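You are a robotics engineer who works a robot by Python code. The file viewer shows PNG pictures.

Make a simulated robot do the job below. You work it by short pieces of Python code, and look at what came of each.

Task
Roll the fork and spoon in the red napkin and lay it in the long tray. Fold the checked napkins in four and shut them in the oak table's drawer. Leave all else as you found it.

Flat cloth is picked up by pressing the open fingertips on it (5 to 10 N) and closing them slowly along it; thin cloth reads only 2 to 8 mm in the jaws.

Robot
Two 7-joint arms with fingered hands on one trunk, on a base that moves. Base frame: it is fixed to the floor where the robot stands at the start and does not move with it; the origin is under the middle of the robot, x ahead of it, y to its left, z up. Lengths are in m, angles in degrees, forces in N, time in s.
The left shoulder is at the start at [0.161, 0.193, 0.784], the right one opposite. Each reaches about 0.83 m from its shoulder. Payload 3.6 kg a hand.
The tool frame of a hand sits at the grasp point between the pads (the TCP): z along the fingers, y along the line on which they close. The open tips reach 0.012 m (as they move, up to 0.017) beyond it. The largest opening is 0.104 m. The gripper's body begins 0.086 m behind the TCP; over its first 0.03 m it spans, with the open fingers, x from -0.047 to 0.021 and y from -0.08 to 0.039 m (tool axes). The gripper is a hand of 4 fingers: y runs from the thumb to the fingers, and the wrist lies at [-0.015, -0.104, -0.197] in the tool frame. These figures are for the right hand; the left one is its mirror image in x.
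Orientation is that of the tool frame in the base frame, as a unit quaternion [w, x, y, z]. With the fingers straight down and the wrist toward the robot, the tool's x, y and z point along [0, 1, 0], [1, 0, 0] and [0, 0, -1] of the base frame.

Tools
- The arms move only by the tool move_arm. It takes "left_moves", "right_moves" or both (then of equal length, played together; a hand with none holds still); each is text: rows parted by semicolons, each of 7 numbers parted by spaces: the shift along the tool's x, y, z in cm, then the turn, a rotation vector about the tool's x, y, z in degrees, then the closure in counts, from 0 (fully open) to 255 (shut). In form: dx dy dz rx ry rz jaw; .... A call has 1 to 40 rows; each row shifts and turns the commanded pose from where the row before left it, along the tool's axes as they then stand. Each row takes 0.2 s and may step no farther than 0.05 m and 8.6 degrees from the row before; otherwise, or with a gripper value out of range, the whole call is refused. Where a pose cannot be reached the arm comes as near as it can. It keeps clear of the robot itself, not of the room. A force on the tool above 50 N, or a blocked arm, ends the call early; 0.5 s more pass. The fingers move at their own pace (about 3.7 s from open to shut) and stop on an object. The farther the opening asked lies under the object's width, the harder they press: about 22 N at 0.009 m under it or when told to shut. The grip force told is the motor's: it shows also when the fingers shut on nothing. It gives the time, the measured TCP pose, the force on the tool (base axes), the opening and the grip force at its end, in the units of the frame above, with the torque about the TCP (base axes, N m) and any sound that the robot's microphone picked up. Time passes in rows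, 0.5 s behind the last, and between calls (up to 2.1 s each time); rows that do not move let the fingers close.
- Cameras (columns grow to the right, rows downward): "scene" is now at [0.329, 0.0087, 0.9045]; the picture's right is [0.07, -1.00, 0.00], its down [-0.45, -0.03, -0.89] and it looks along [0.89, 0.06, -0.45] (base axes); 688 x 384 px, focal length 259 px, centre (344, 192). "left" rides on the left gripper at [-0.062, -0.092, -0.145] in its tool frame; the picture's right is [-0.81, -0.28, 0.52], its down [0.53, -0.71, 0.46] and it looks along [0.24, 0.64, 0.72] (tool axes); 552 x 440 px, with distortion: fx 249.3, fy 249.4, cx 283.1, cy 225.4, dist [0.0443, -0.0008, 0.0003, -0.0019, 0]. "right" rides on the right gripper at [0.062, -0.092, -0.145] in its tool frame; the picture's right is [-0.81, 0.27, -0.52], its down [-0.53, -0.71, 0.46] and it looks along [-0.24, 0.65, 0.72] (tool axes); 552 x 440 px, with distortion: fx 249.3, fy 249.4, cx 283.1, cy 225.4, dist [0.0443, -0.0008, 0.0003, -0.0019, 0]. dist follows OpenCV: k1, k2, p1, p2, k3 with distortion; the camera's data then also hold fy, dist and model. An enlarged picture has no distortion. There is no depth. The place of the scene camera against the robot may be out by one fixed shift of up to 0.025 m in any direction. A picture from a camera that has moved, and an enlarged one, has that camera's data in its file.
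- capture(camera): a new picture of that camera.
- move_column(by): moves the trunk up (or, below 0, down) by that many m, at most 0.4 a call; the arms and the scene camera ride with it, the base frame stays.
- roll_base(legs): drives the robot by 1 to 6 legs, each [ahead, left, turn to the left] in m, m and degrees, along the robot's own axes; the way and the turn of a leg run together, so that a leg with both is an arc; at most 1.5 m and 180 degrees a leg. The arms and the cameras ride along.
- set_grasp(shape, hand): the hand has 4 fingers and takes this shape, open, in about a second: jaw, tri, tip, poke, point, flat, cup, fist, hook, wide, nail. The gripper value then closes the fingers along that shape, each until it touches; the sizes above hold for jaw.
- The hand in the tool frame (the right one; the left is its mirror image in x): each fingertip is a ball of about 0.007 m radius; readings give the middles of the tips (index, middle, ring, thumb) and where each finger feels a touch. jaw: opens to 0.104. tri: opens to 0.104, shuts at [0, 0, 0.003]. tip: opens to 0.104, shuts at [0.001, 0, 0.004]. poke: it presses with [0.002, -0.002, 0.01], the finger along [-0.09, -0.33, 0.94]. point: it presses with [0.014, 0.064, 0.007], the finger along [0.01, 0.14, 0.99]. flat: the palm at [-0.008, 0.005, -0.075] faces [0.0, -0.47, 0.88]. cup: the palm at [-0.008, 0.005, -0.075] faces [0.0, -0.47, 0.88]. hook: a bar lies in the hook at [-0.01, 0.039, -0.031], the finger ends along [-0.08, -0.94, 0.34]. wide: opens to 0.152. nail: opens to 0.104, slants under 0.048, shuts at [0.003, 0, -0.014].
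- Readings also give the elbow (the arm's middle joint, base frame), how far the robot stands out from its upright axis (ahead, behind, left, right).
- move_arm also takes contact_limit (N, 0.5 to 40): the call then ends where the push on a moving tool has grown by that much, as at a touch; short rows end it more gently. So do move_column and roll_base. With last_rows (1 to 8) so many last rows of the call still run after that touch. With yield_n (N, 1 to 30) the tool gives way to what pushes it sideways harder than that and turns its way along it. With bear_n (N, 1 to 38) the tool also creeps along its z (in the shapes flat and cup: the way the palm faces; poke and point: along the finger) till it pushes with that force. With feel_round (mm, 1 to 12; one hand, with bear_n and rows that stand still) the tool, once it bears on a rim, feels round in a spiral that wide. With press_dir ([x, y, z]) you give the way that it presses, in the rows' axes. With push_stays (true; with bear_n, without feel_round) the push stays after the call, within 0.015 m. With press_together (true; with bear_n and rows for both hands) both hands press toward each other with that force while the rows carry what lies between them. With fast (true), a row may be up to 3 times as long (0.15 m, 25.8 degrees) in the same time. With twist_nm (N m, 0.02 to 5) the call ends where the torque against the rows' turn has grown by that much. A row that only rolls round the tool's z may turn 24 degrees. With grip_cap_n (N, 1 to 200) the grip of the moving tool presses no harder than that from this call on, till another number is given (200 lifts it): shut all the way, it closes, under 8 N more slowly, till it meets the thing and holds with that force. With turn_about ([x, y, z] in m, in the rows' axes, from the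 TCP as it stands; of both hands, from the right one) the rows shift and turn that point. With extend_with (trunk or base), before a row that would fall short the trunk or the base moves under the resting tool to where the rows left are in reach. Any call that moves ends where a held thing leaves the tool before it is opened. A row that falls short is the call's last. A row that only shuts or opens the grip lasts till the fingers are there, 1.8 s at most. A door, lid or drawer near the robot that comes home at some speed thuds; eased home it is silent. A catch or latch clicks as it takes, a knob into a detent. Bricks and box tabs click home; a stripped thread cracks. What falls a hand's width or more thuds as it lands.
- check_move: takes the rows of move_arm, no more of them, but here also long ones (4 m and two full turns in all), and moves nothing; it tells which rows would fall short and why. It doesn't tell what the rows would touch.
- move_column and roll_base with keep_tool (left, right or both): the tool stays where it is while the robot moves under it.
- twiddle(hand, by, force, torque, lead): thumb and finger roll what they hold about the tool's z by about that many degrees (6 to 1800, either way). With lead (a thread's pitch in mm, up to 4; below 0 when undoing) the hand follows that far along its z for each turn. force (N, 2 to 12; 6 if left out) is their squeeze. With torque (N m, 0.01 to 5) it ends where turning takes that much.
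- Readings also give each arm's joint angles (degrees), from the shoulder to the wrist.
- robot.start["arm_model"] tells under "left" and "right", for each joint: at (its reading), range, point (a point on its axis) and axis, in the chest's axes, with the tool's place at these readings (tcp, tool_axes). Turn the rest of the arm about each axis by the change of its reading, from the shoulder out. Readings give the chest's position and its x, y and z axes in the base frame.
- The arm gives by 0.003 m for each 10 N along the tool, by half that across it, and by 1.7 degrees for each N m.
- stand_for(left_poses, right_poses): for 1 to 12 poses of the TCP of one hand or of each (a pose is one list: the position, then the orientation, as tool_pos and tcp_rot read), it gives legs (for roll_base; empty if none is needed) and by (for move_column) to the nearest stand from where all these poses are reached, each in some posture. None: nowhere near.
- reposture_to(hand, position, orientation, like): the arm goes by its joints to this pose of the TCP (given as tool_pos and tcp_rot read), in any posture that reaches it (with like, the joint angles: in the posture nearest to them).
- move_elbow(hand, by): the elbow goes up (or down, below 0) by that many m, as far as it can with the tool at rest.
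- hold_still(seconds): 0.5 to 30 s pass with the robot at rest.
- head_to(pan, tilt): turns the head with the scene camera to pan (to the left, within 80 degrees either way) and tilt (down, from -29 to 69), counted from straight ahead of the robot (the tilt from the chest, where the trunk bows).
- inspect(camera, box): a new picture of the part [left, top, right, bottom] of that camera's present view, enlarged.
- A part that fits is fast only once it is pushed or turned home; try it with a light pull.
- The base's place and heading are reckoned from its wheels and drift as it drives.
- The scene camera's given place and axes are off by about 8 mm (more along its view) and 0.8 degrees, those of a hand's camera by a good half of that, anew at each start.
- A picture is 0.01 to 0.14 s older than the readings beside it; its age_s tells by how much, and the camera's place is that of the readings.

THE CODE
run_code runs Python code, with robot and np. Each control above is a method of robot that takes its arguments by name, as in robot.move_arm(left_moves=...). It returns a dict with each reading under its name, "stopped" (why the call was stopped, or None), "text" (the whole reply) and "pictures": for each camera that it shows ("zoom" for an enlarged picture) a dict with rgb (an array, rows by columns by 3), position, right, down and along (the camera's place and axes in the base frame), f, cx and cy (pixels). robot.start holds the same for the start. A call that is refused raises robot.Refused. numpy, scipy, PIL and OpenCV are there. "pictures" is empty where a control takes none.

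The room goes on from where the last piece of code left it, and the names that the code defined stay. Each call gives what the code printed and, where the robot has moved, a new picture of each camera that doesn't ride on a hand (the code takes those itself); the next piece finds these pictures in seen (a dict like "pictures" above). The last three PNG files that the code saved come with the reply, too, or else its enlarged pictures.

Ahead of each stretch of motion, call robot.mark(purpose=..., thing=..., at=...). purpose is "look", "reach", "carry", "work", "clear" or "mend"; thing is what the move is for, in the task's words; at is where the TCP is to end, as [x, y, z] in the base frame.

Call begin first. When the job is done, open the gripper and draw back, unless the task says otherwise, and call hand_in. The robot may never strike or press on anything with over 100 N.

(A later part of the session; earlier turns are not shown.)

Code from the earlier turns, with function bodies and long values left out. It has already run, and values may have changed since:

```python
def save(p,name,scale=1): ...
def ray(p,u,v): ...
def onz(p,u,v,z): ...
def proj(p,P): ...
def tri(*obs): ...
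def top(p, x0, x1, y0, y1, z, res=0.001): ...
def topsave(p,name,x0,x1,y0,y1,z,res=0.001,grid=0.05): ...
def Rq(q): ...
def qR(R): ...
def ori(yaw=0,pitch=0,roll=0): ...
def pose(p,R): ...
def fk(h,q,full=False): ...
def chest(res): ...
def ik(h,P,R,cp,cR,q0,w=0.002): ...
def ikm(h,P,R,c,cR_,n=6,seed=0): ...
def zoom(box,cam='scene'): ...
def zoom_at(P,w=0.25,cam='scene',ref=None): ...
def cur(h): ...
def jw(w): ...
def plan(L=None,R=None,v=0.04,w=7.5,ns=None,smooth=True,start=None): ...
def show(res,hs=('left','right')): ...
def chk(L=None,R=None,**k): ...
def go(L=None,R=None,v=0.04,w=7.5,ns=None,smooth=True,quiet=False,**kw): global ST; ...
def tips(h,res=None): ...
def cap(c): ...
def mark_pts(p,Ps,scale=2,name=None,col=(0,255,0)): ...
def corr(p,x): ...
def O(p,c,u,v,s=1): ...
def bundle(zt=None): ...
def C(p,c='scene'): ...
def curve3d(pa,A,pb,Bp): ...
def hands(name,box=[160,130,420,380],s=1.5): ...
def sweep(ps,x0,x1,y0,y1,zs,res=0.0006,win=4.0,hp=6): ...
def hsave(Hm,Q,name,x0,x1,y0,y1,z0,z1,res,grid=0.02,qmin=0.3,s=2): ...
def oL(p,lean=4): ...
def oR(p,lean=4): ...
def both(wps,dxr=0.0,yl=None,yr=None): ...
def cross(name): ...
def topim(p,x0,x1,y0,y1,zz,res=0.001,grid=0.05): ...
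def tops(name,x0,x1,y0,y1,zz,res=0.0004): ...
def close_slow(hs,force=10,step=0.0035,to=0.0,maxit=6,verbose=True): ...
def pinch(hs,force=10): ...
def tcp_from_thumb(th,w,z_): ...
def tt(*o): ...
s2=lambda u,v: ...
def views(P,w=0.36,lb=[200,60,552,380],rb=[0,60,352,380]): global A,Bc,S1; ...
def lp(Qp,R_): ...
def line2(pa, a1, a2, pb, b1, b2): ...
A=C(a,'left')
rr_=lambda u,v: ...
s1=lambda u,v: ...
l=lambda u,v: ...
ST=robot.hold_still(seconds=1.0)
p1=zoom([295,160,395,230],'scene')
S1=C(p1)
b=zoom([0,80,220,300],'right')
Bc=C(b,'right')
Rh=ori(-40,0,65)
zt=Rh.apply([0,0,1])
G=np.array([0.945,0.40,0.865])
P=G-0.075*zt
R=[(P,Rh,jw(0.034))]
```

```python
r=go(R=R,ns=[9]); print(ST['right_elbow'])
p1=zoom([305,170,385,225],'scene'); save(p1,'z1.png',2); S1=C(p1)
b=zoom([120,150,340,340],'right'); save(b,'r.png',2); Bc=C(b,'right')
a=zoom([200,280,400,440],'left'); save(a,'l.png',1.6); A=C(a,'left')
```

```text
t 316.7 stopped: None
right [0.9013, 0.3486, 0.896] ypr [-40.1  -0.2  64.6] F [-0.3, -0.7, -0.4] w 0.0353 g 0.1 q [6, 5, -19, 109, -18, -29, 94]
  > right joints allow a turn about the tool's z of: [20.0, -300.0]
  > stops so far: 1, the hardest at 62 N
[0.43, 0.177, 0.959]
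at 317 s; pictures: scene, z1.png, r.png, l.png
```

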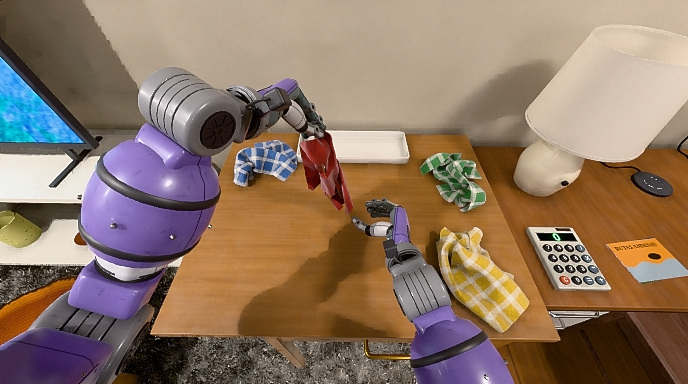

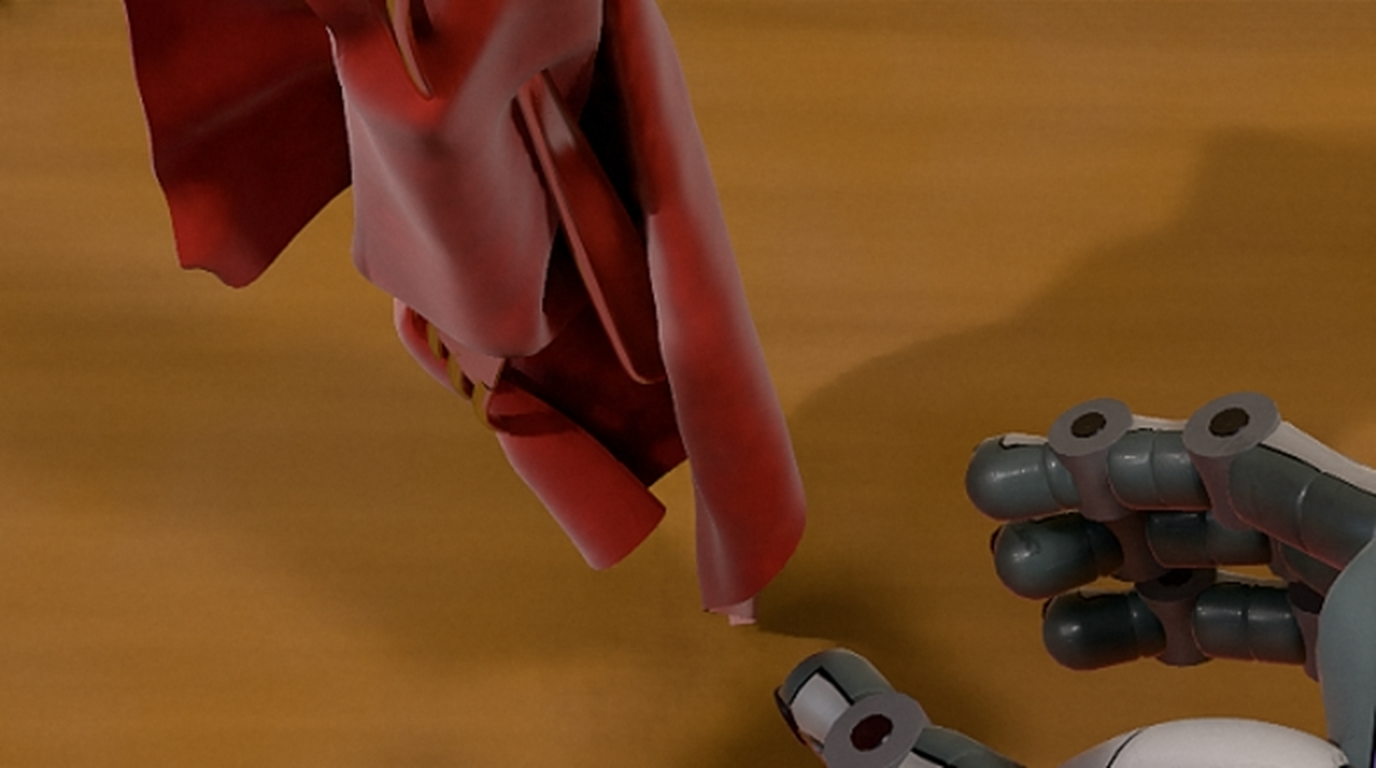

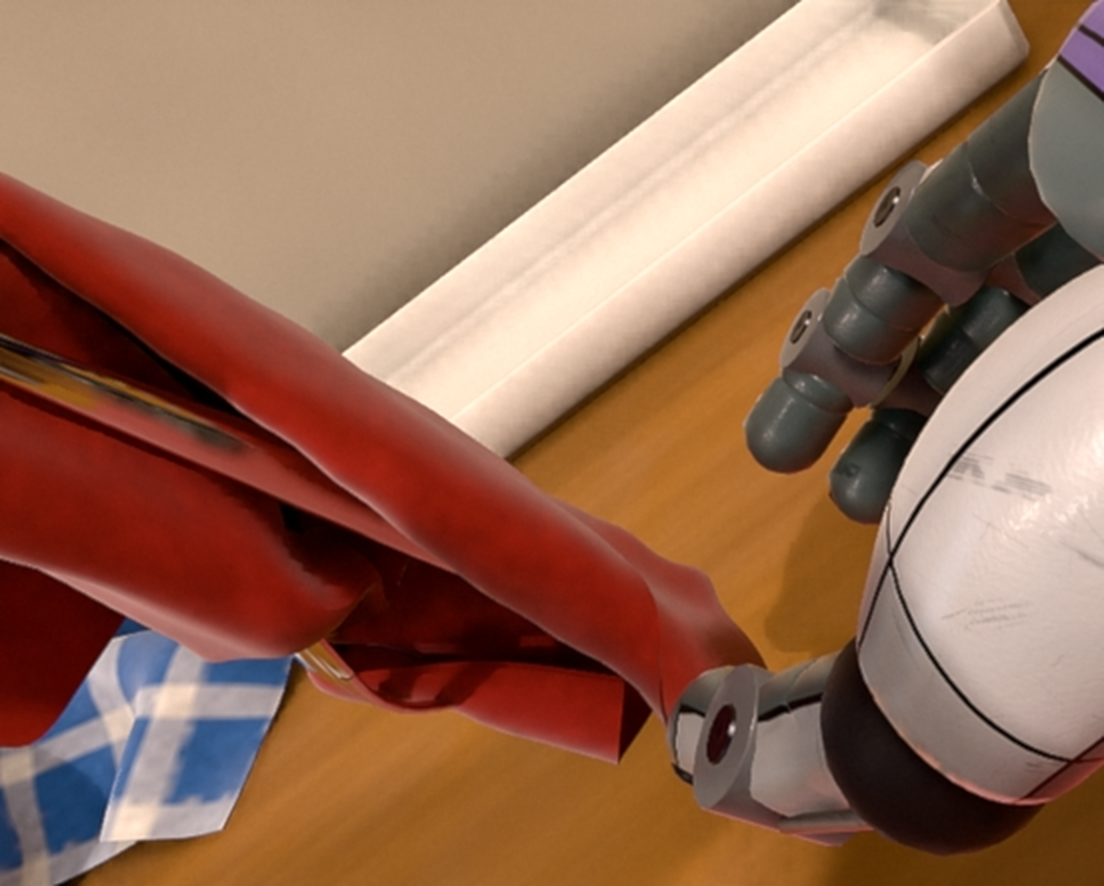

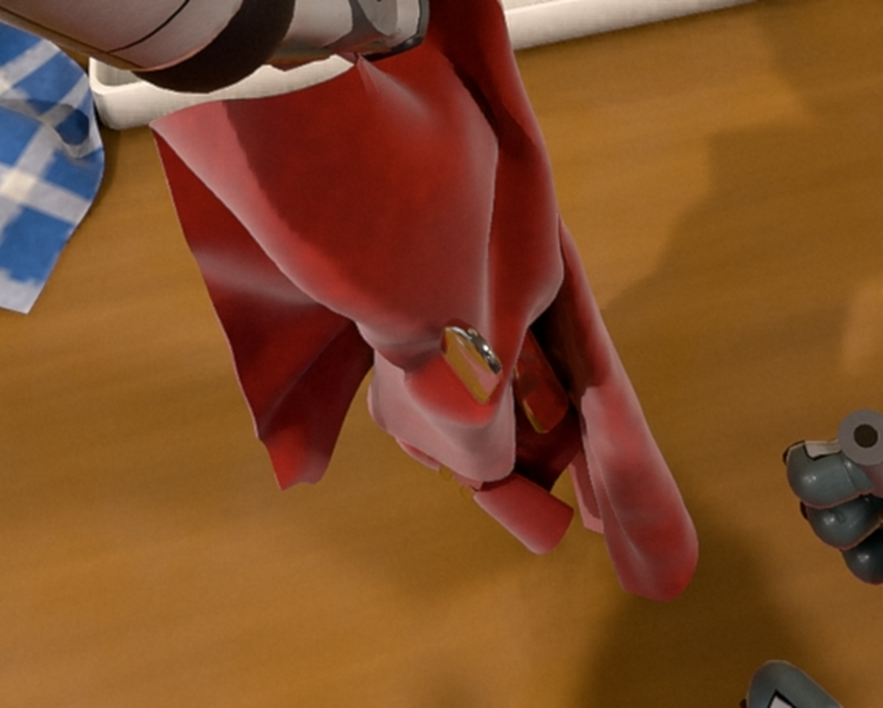

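```python
print('tip',tt(s1(600,570),rr_(619,763),l(541,554)))
print('tip2',tt(s1(665,510),rr_(622,678),l(572,512)))
print('tine tip',tt(s1(565,420),rr_(480,668)))
print('tine bend',tt(s1(492,425),rr_(385,703)))
print('head base',tt(s1(505,358),rr_(325,643)))
print('far piece',tt(s1(703,612),rr_(665,722),l(622,588)))
print('spoon end',np.round(tips('right'),3))
```

```text
tip ([0.941, 0.4044, 0.8485], [0.0008, 0.0004, 0.0008])
tip2 ([0.9451, 0.3933, 0.8609], [0.0004, 0.0005, 0.0003])
tine tip ([0.9499, 0.4109, 0.8805], [0.0001, 0.0001])
tine bend ([0.939, 0.4222, 0.894], [0.0006, 0.0006])
head base ([0.9393, 0.4196, 0.911], [0.0003, 0.0003])
far piece ([0.9236, 0.3868, 0.8632], [0.0013, 0.0015, 0.0004])
spoon end [[0.923 0.338 0.9  ]
 [0.919 0.333 0.884]
 [0.913 0.323 0.871]
 [0.884 0.366 0.895]]
at 317 s; pictures: none, as the robot has not moved
```

```python
G=np.array([0.945,0.402,0.863])
for yw in (-55,-65,-75):
    Rh=ori(yw,0,62); zt=Rh.apply([0,0,1]); yt=Rh.apply([0,1,0])
    R=[(G-0.055*zt-0.022*yt,Rh,jw(0.026)),(G-0.024*zt-0.022*yt,Rh),(G-0.018*zt-0.002*yt,Rh),(G,Rh)]
    print(yw); chk(R=R,ns=[5,3,3,3])
```

```text
-55
14 rows; every row is in reach
right fingertips at the last pose, as now bent (base frame): [[0.964, 0.386, 0.867], [0.958, 0.381, 0.852], [0.95, 0.374, 0.84], [0.933, 0.424, 0.862]]
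-65
14 rows; every row is in reach
right fingertips at the last pose, as now bent (base frame): [[0.961, 0.382, 0.867], [0.954, 0.379, 0.852], [0.944, 0.374, 0.84], [0.937, 0.425, 0.862]]
-75
14 rows; every row is in reach
right fingertips at the last pose, as now bent (base frame): [[0.958, 0.38, 0.867], [0.95, 0.378, 0.852], [0.94, 0.374, 0.839], [0.942, 0.426, 0.862]]
at 317 s; pictures: scene
```

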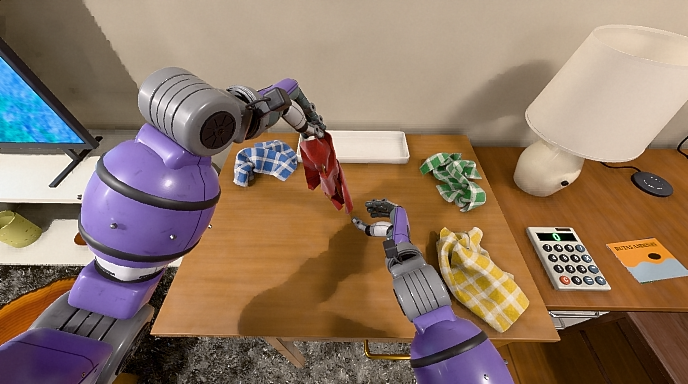

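```python
Rh=ori(-68,0,62); zt=Rh.apply([0,0,1]); yt=Rh.apply([0,1,0])
R=[(G-0.058*zt-0.024*yt,Rh,jw(0.026)),(G-0.024*zt-0.024*yt,Rh),(G-0.018*zt-0.002*yt,Rh),(G,Rh)]
r=go(R=R,ns=[6,4,4,3])
p1=zoom([305,170,385,235],'scene'); save(p1,'z1.png',1.6); S1=C(p1)
b=zoom([150,170,350,350],'right'); save(b,'r.png',1.6); Bc=C(b,'right')
a=zoom([200,280,400,440],'left'); save(a,'l.png',1.6); A=C(a,'left')
```

```text
t 321.3 stopped: None
right [0.945, 0.4016, 0.8639] ypr [-68.2  -0.3  62.1] F [-0.2, -0.5, 0.1] w 0.0259 g 0.0 q [27, -1, -47, 83, -59, -68, 152]
  > right joints allow a turn about the tool's z of: [50.0, -360.0]
  > stops so far: 1, the hardest at 62 N
at 321 s; pictures: scene, z1.png, r.png, l.png
```

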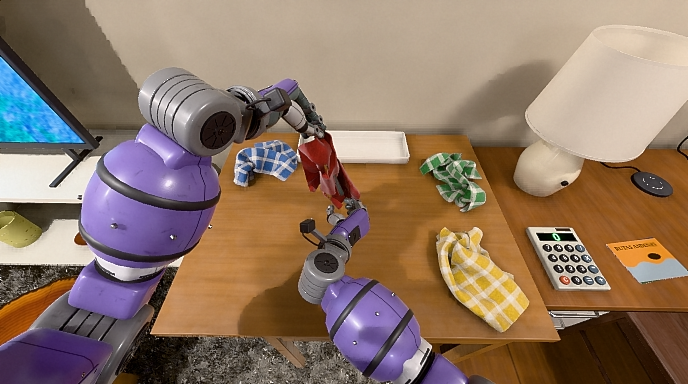

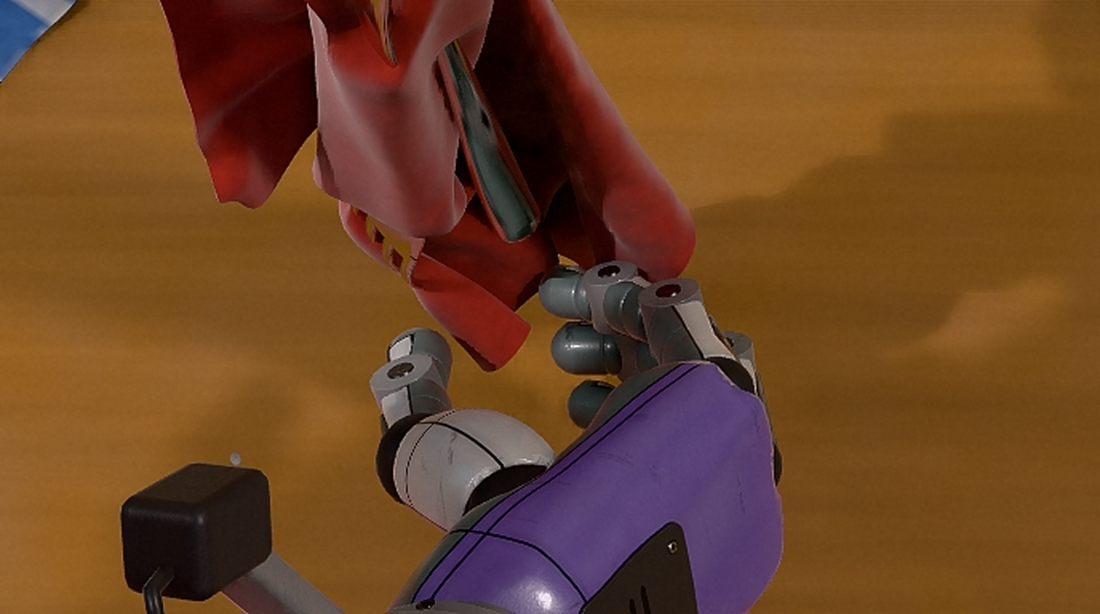

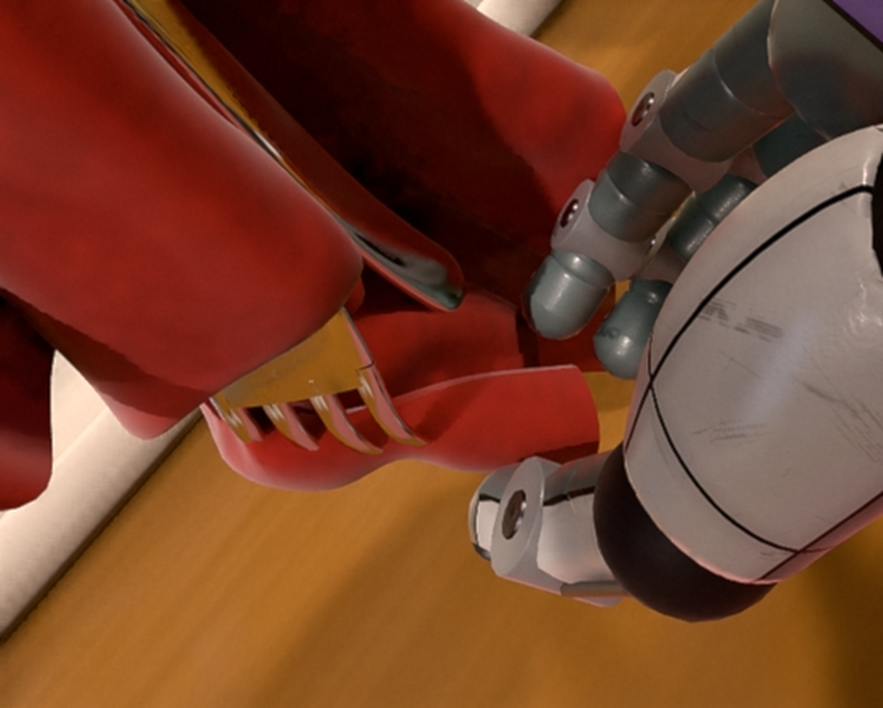

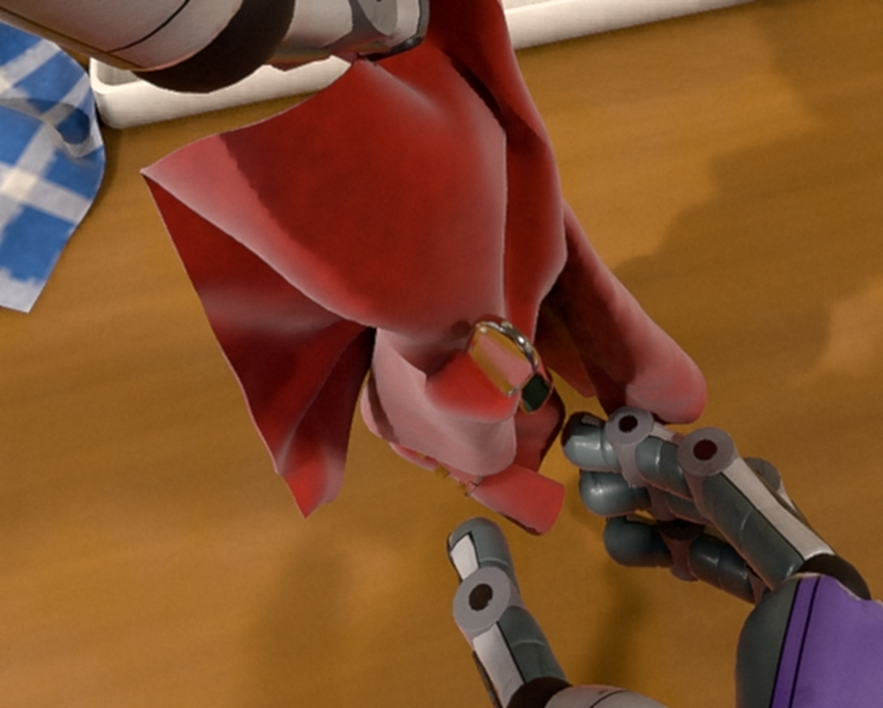

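```python
r=go(R=[(None,None,255),(None,None)],ns=[1,1],smooth=False)
pr,_=cur('right')
robot.mark(purpose='mend',thing='red napkin corner',at=(pr+[0.018,-0.035,-0.018]).tolist())
r=go(R=[(pr+[0.018,-0.035,-0.018],ori(-58,0,58))],ns=[6],contact_limit=4)
show(ST,['left'])
p1=zoom([305,170,385,235],'scene'); save(p1,'z1.png',1.6); S1=C(p1)
b=zoom([100,150,350,370],'right'); save(b,'r.png',1.8); Bc=C(b,'right')
```

```text
t 323.4 stopped: None
right [0.9448, 0.402, 0.864] ypr [-68.2  -0.3  62.1] F [0.1, -0.2, 0.3] w 0.0 g 22.1 q [27, -1, -47, 83, -59, -68, 152]
  > left_mean force: [0.02, 0.16, -0.57]
  > right_mean force: [-0.23, -0.34, 0.2]
  > right joints allow a turn about the tool's z of: [50.0, -360.0]
  > stops so far: 1, the hardest at 62 N
t 325.8 stopped: stopped in row 6 (right hand): the force on the tool changed by as much as was asked; the commanded pose now lies on the row's line, as far along as the tool got
right [0.9602, 0.3722, 0.85] ypr [-59.7   0.3  58.9] F [-0.2, 0.0, 1.6] w 0.0 g 21.8 q [28, 8, -46, 86, -48, -59, 145]
  > right joints allow a turn about the tool's z of: [130.0, -230.0]
  > stops so far: 1, the hardest at 62 N
  > stopped in row 6 (right hand): the force on the tool changed by as much as was asked; the commanded pose now lies on the row's line, as far along as the tool got
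t 325.8 stopped: stopped in row 6 (right hand): the force on the tool changed by as much as was asked; the commanded pose now lies on the row's line, as far along as the tool got
left [0.9455, 0.4391, 1.0883] ypr [  4.   13.8 -32. ] F [0.3, -0.2, -2.3] w 0.0 g 21.9 q [46, 22, -23, 122, 27, -78, 51]
  > right joints allow a turn about the tool's z of: [130.0, -230.0]
  > stops so far: 1, the hardest at 62 N
  > stopped in row 6 (right hand): the force on the tool changed by as much as was asked; the commanded pose now lies on the row's line, as far along as the tool got
at 326 s; pictures: scene, z1.png, r.png
```

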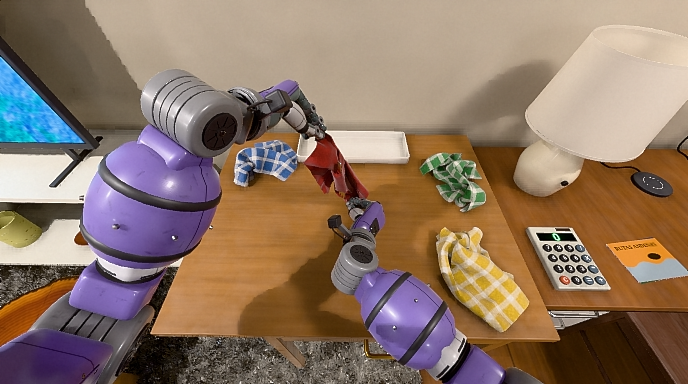

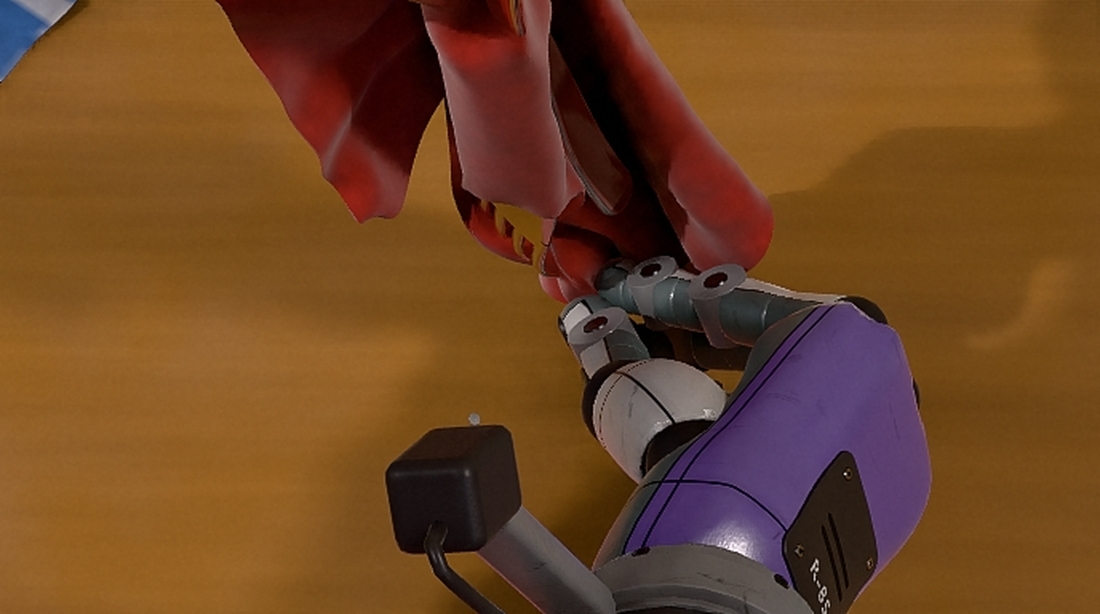

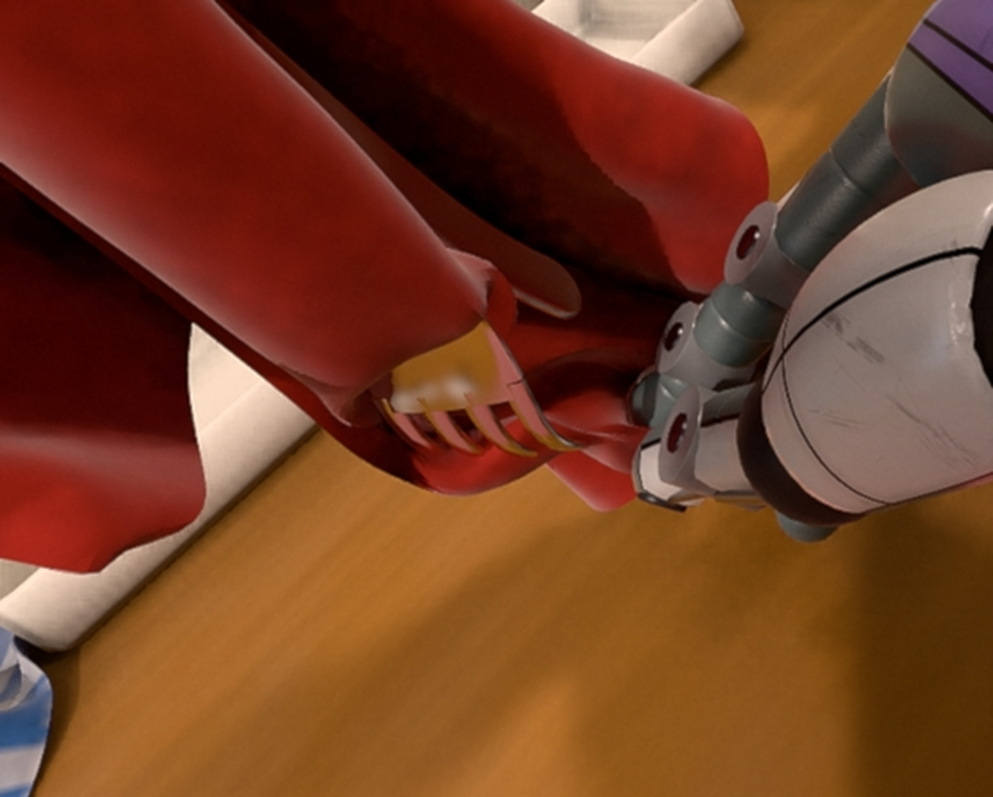

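```python
robot.mark(purpose='mend',thing='red napkin corner',at=[0.965,0.335,0.95])
R=[([0.968,0.345,0.875],ori(-45,0,55)),([0.97,0.335,0.91],ori(-32,0,50)),([0.965,0.335,0.95],ori(-20,0,45))]
chk(R=R,ns=[4,4,4])
r=go(R=R,ns=[4,4,4],contact_limit=4)
show(ST,['left'])
p1=zoom([300,150,400,225],'scene'); save(p1,'z1.png',1.8); S1=C(p1)
b=zoom([60,180,350,440],'right'); save(b,'r.png',1.8); Bc=C(b,'right')
```

```text
12 rows; every row is in reach
right fingertips at the last pose, as now bent (base frame): [[0.974, 0.341, 0.95], [0.967, 0.329, 0.938], [0.959, 0.318, 0.929], [0.962, 0.34, 0.947]]
t 331.7 stopped: None
right [0.9648, 0.3351, 0.9481] ypr [-19.9  -0.1  44.9] F [0.6, -0.8, -0.8] w 0.0 g 11.6 q [52, 40, -56, 107, 18, -48, 100]
  > right joints allow a turn about the tool's z of: [130.0, -350.0]
  > stops so far: 1, the hardest at 62 N
t 331.7 stopped: None
left [0.9453, 0.4393, 1.0888] ypr [  4.   13.8 -32. ] F [-0.2, 0.2, 0.1] w 0.0 g 21.6 q [46, 22, -23, 122, 27, -78, 51]
  > right joints allow a turn about the tool's z of: [130.0, -350.0]
  > stops so far: 1, the hardest at 62 N
at 332 s; pictures: scene, z1.png, r.png
```

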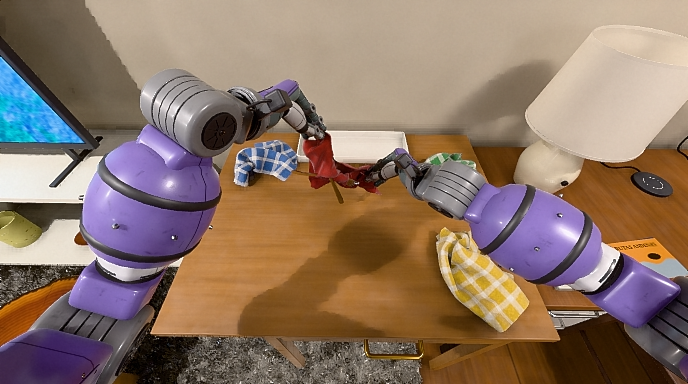

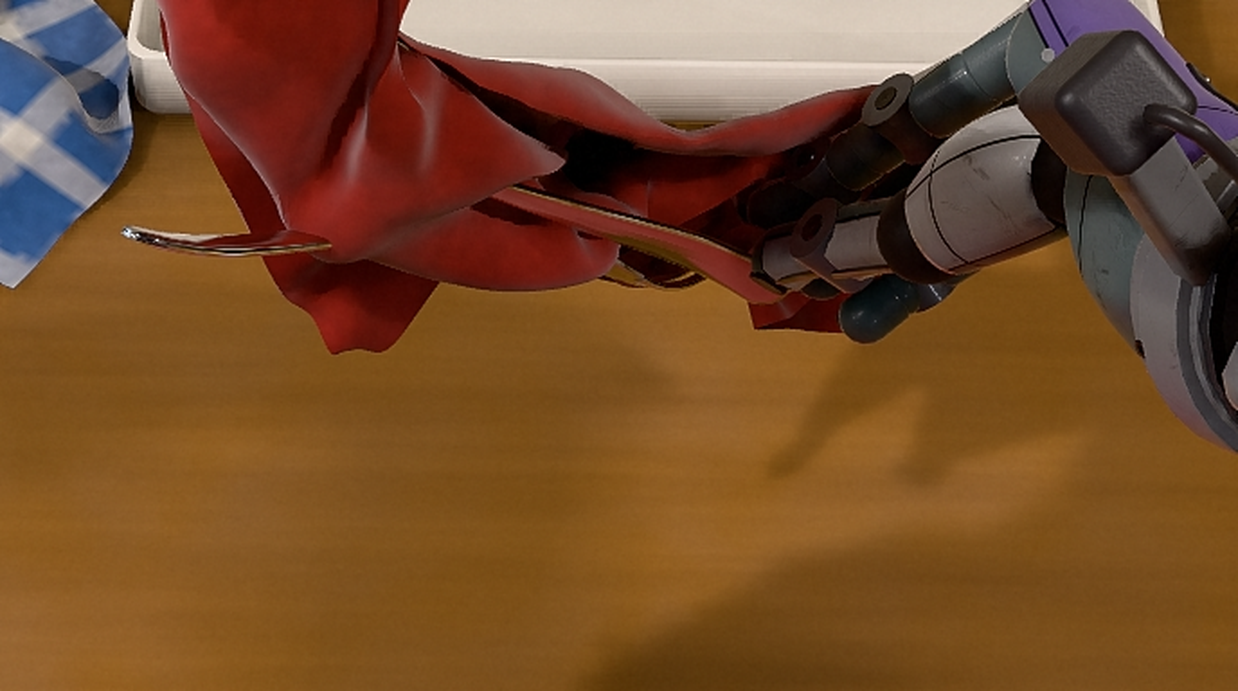

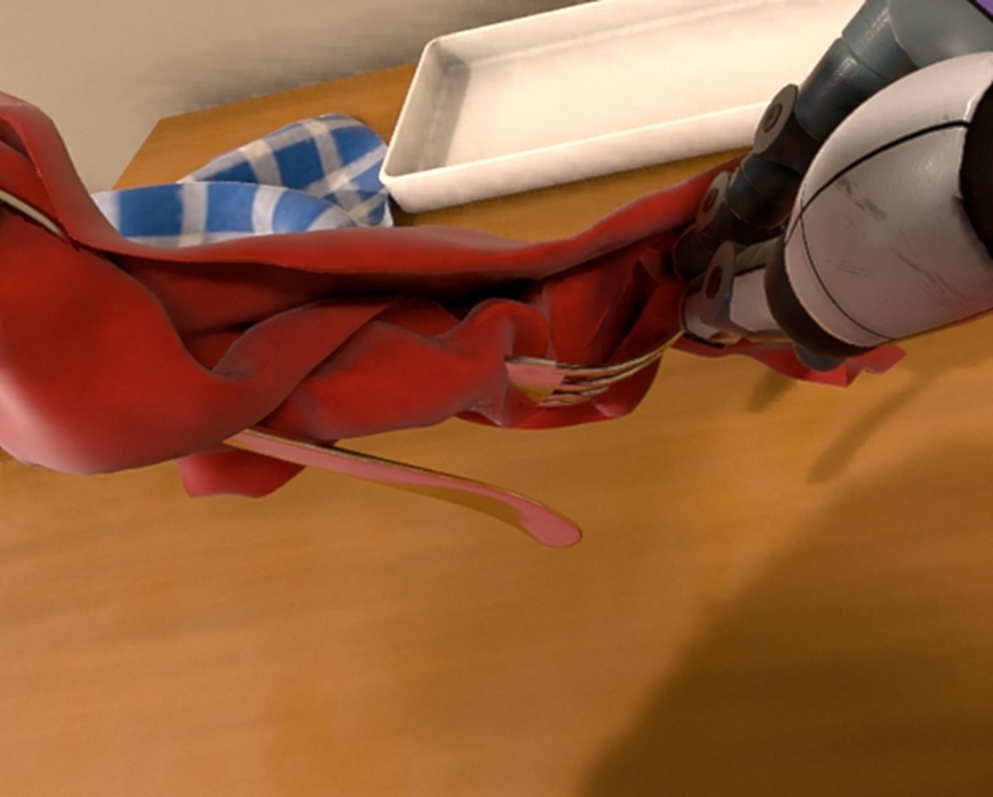

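```python
robot.mark(purpose='mend',thing='red napkin',at=[0.95,0.29,0.835])
L=[([0.925,0.48,0.97],ori(2,5,-28)),([0.94,0.505,0.885],ori(0,0,-22)),([0.975,0.51,0.84],ori(0,0,-18))]
R=[([0.925,0.31,0.91],ori(-10,0,38)),([0.93,0.295,0.865],ori(-4,0,30)),([0.95,0.29,0.835],ori(0,0,25))]
chk(L=L,R=R,ns=[6,5,5])
r=go(L=L,R=R,ns=[6,5,5])
p1=zoom_at([0.94,0.40,0.82],0.4); save(p1,'z1.png',2); S1=C(p1)
A,Bc=hands('h.png',[160,100,500,400])
```

```text
16 rows; every row is in reach
left fingertips at the last pose, as now bent (base frame): [[0.978, 0.502, 0.837], [0.974, 0.516, 0.834], [0.974, 0.536, 0.831], [0.966, 0.508, 0.836]]
right fingertips at the last pose, as now bent (base frame): [[0.957, 0.297, 0.833], [0.954, 0.282, 0.827], [0.95, 0.266, 0.823], [0.946, 0.291, 0.831]]
t 336.1 stopped: None
left [0.9743, 0.5103, 0.8401] ypr [ -0.1  -0.1 -17.9] F [-0.1, 0.1, 0.0] w 0.0 g 22.0 q [40, 24, -29, 86, 29, -57, 31]
right [0.9502, 0.2907, 0.8356] ypr [ 0.   0.3 25.1] F [-0.5, -0.1, -0.1] w 0.0 g 22.2 q [60, 42, -73, 90, 34, -35, 70]
  > left joints allow a turn about the tool's z of: [90.0, -120.0]
  > right joints allow a turn about the tool's z of: [130.0, -20.0]
  > stops so far: 1, the hardest at 62 N
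at 337 s; pictures: scene, z1.png, h.png
```

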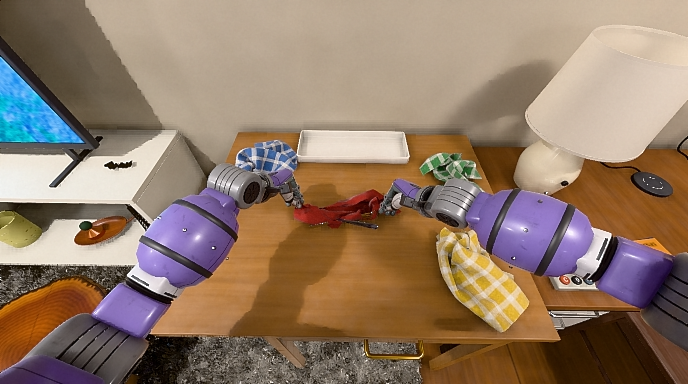

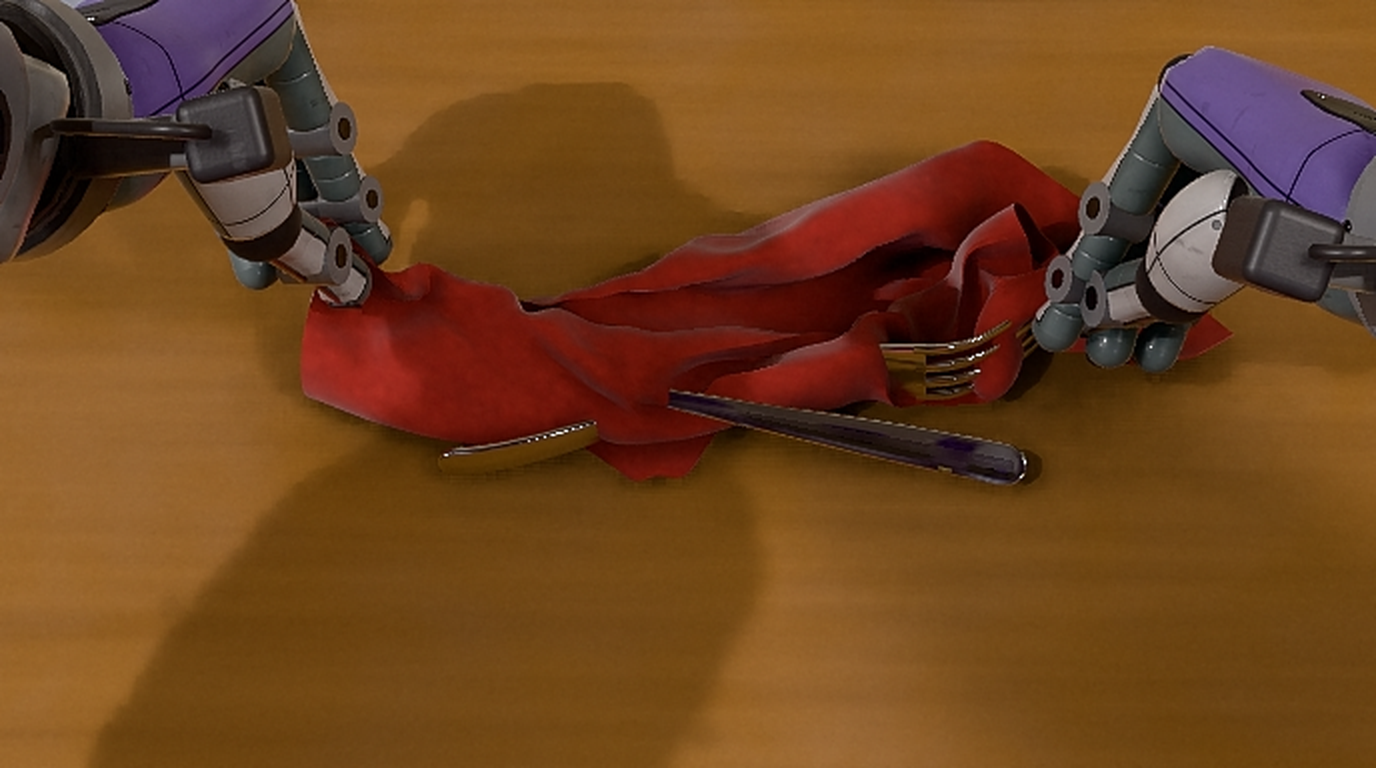

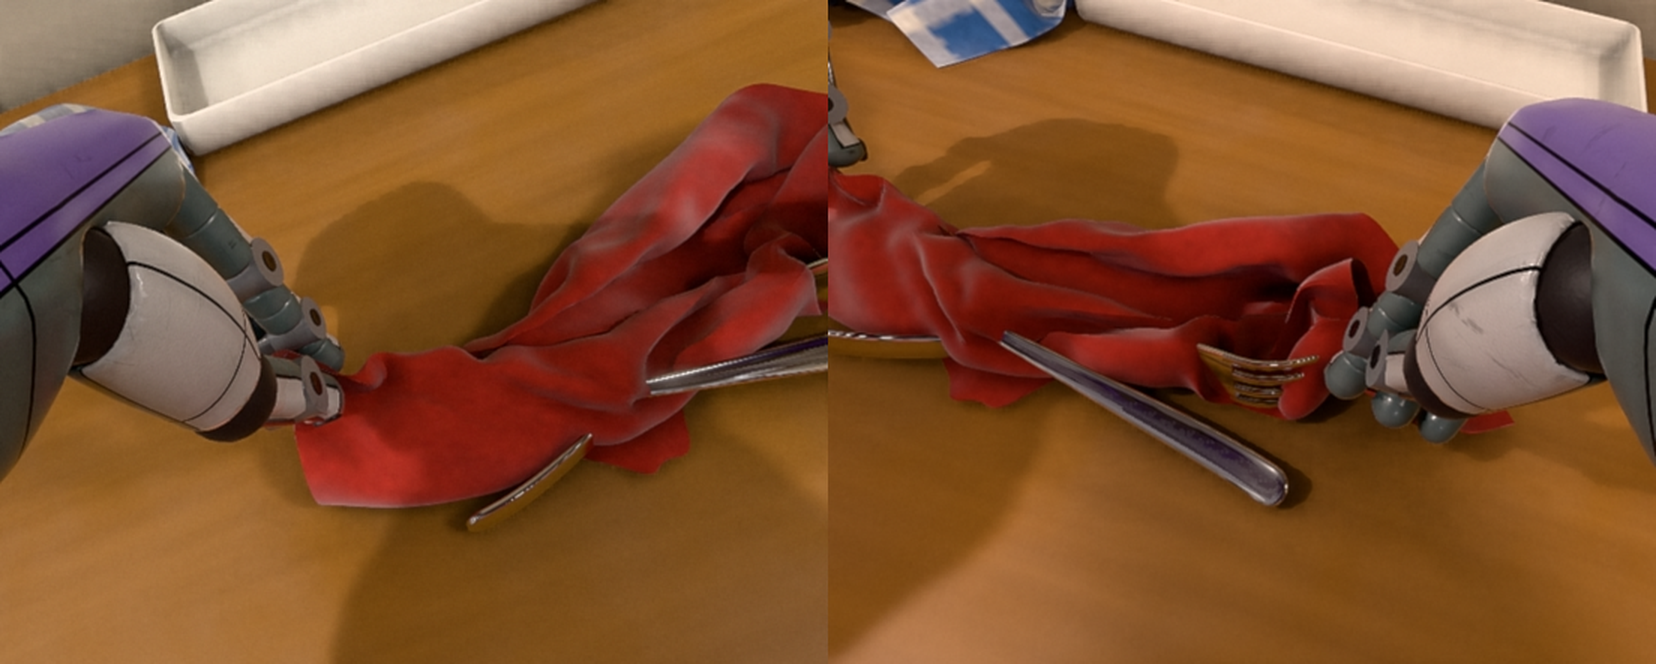

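```python
print(ST['right_fingertips'])
p1=zoom_at([0.95,0.32,0.82],0.16); save(p1,'z1.png',1.8); S1=C(p1)
b=zoom([170,190,350,330],'right'); save(b,'r.png',2); Bc=C(b,'right')
a=zoom([270,230,450,370],'left'); save(a,'l.png',2); A=C(a,'left')
p2=zoom_at([0.92,0.45,0.81],0.16); save(p2,'z2.png',1.8); S2=C(p2)
```

```text
[[0.0059, -0.0002, 0.0027], [-0.011, -0.0016, 0.0007], [-0.0273, -0.0004, 0.0009], [-0.0029, 0.0064, -0.0001]]
at 338 s; pictures: r.png, l.png, z2.png
```

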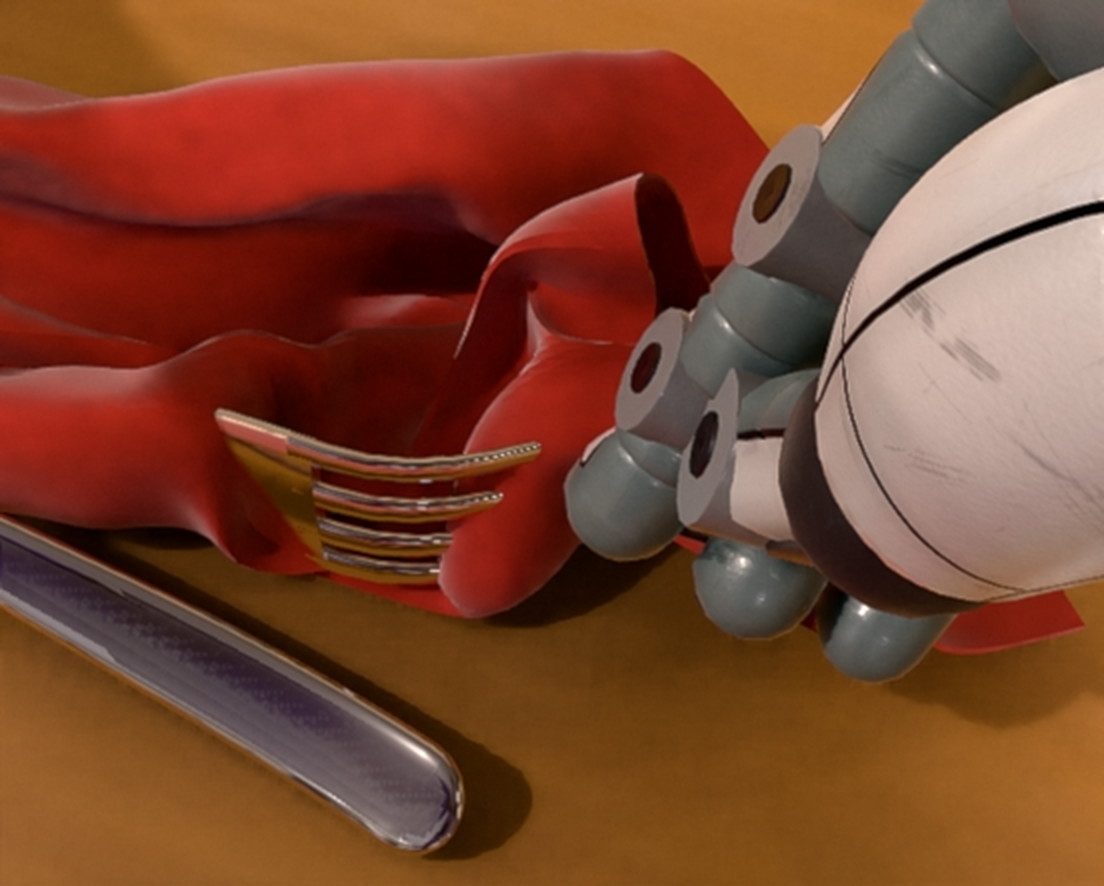

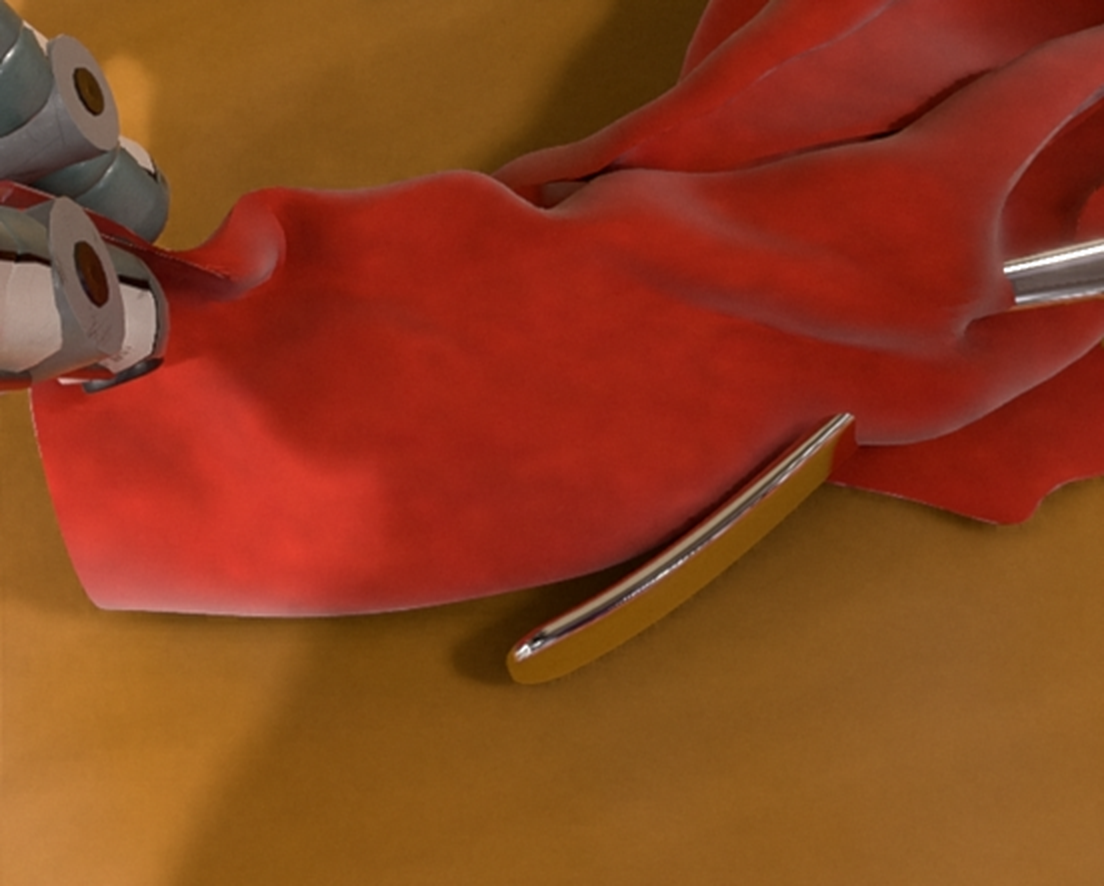

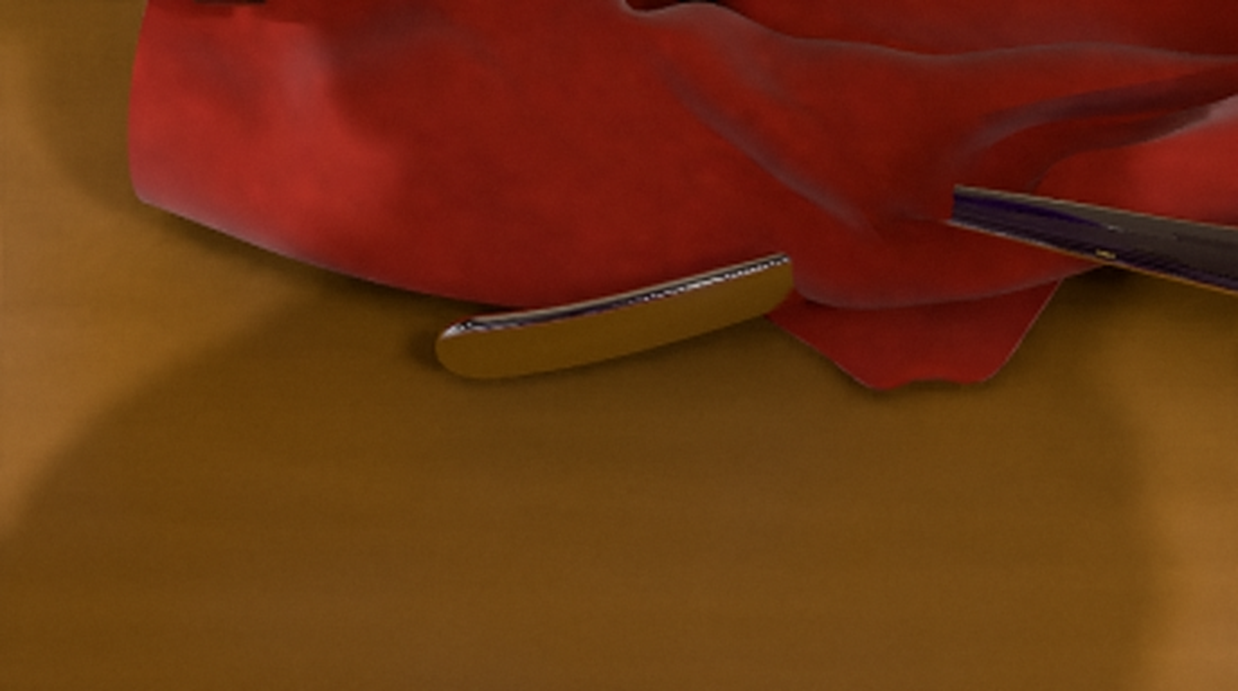

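View /workdir/runs/start0/z1.png

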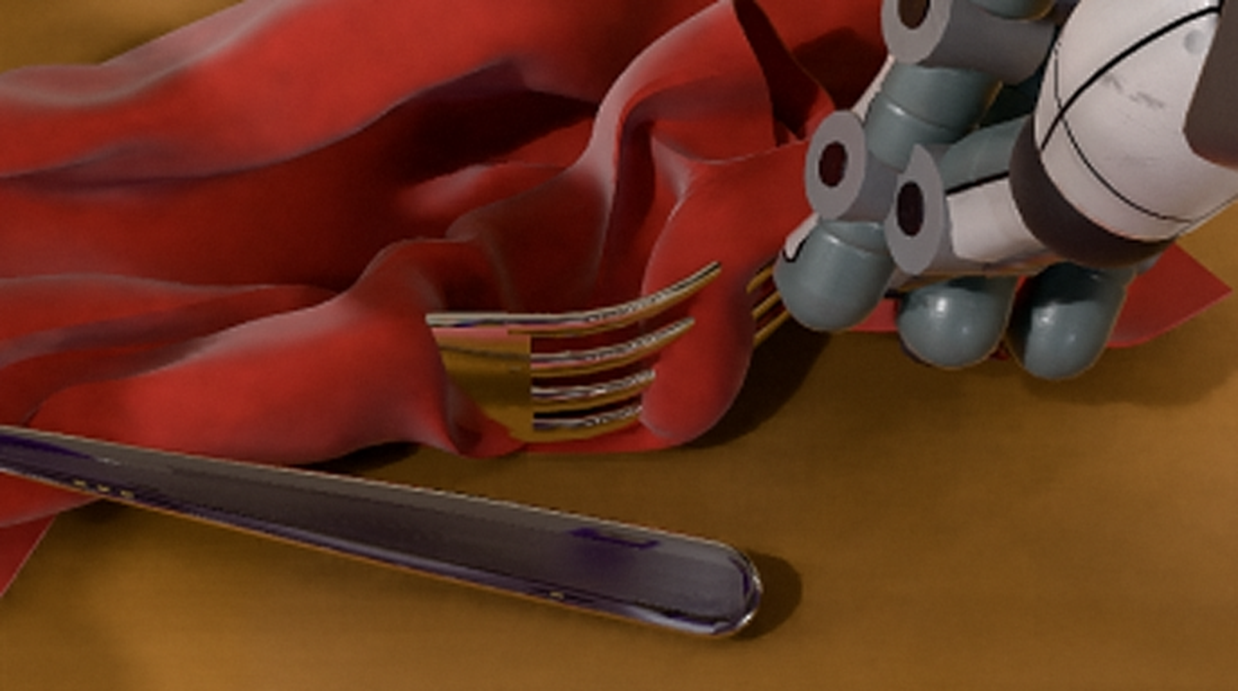

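```python
l=lambda u,v:(A,u/2,v/2); s2=lambda u,v:(S2,u/1.8,v/1.8); s1=lambda u,v:(S1,u/1.8,v/1.8); rr_=lambda u,v:(Bc,u/2,v/2)
print('top end',tt(l(528,645),s2(460,325)))
print('top entry',tt(l(852,414),s2(790,255)))
print('end',tt(l(510,670),s2(437,350)))
print('sleeve corner',tt(l(100,607),s2(137,198)))
print('spoon entry',tt(l(1008,280),s2(955,200)))
print('head top',tt(rr_(218,411),s1(428,316)))
print('tine tip',tt(rr_(540,445),s1(720,265)))
print('tine4 entry',tt(rr_(440,578),s1(641,418)))
print('fold tip',tt(rr_(480,617),s1(685,443)))
print('loop top',tt(rr_(638,176),s1(733,2)))
print('spoon end',tt(rr_(455,830),s1(758,605)))
```

```text
top end ([0.922, 0.4766, 0.8113], [0.0002, 0.0002])
top entry ([0.9309, 0.4334, 0.8145], [0.0001, 0.0001])
end ([0.921, 0.4795, 0.8071], [0.0003, 0.0003])
sleeve corner ([0.9434, 0.5212, 0.8092], [0.0005, 0.0005])
spoon entry ([0.9368, 0.4117, 0.8188], [0.0001, 0.0001])
head top ([0.9537, 0.3488, 0.8211], [0.0002, 0.0002])
tine tip ([0.9622, 0.3097, 0.8209], [0.0001, 0.0001])
tine4 entry ([0.9514, 0.319, 0.8003], [0.0004, 0.0004])
fold tip ([0.9496, 0.3128, 0.7968], [0.0005, 0.0005])
loop top ([0.9915, 0.3076, 0.8411], [0.0005, 0.0005])
spoon end ([0.921, 0.3057, 0.802], [0.0007, 0.0007])
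at 338 s; pictures: none, as the robot has not moved
```

```python
robot.mark(purpose='mend',thing='red napkin corner',at=[1.01,0.49,0.83])
r=go(L=[([1.005,0.495,0.832],ori(0,0,-12))],ns=[4],quiet=True)
r=go(L=[(None,None,jw(0.024))],ns=[1],quiet=True)
robot.mark(purpose='mend',thing='fork',at=[0.928,0.457,0.812])
r=go(L=[([0.995,0.50,0.868],None,jw(0.03)),([0.935,0.468,0.86],ori(12,0,-4),jw(0.022))],ns=[3,4])
a=zoom([220,200,430,380],'left'); save(a,'l.png',2); A=C(a,'left')
p2=zoom_at([0.94,0.40,0.81],0.3); save(p2,'z2.png',2); S2=C(p2)
b=zoom([0,180,220,340],'right'); save(b,'r.png',2); Bc=C(b,'right')
```

```text
t 342.4 stopped: None
left [0.9344, 0.4679, 0.8599] ypr [11.9  0.4 -4. ] F [0.4, 0.4, 0.3] w 0.0206 g 0.0 q [39, 16, -37, 99, 0, -80, 52]
  > left joints allow a turn about the tool's z of: [150.0, -120.0]
  > stops so far: 1, the hardest at 62 N
at 342 s; pictures: scene, l.png, z2.png, r.png
```

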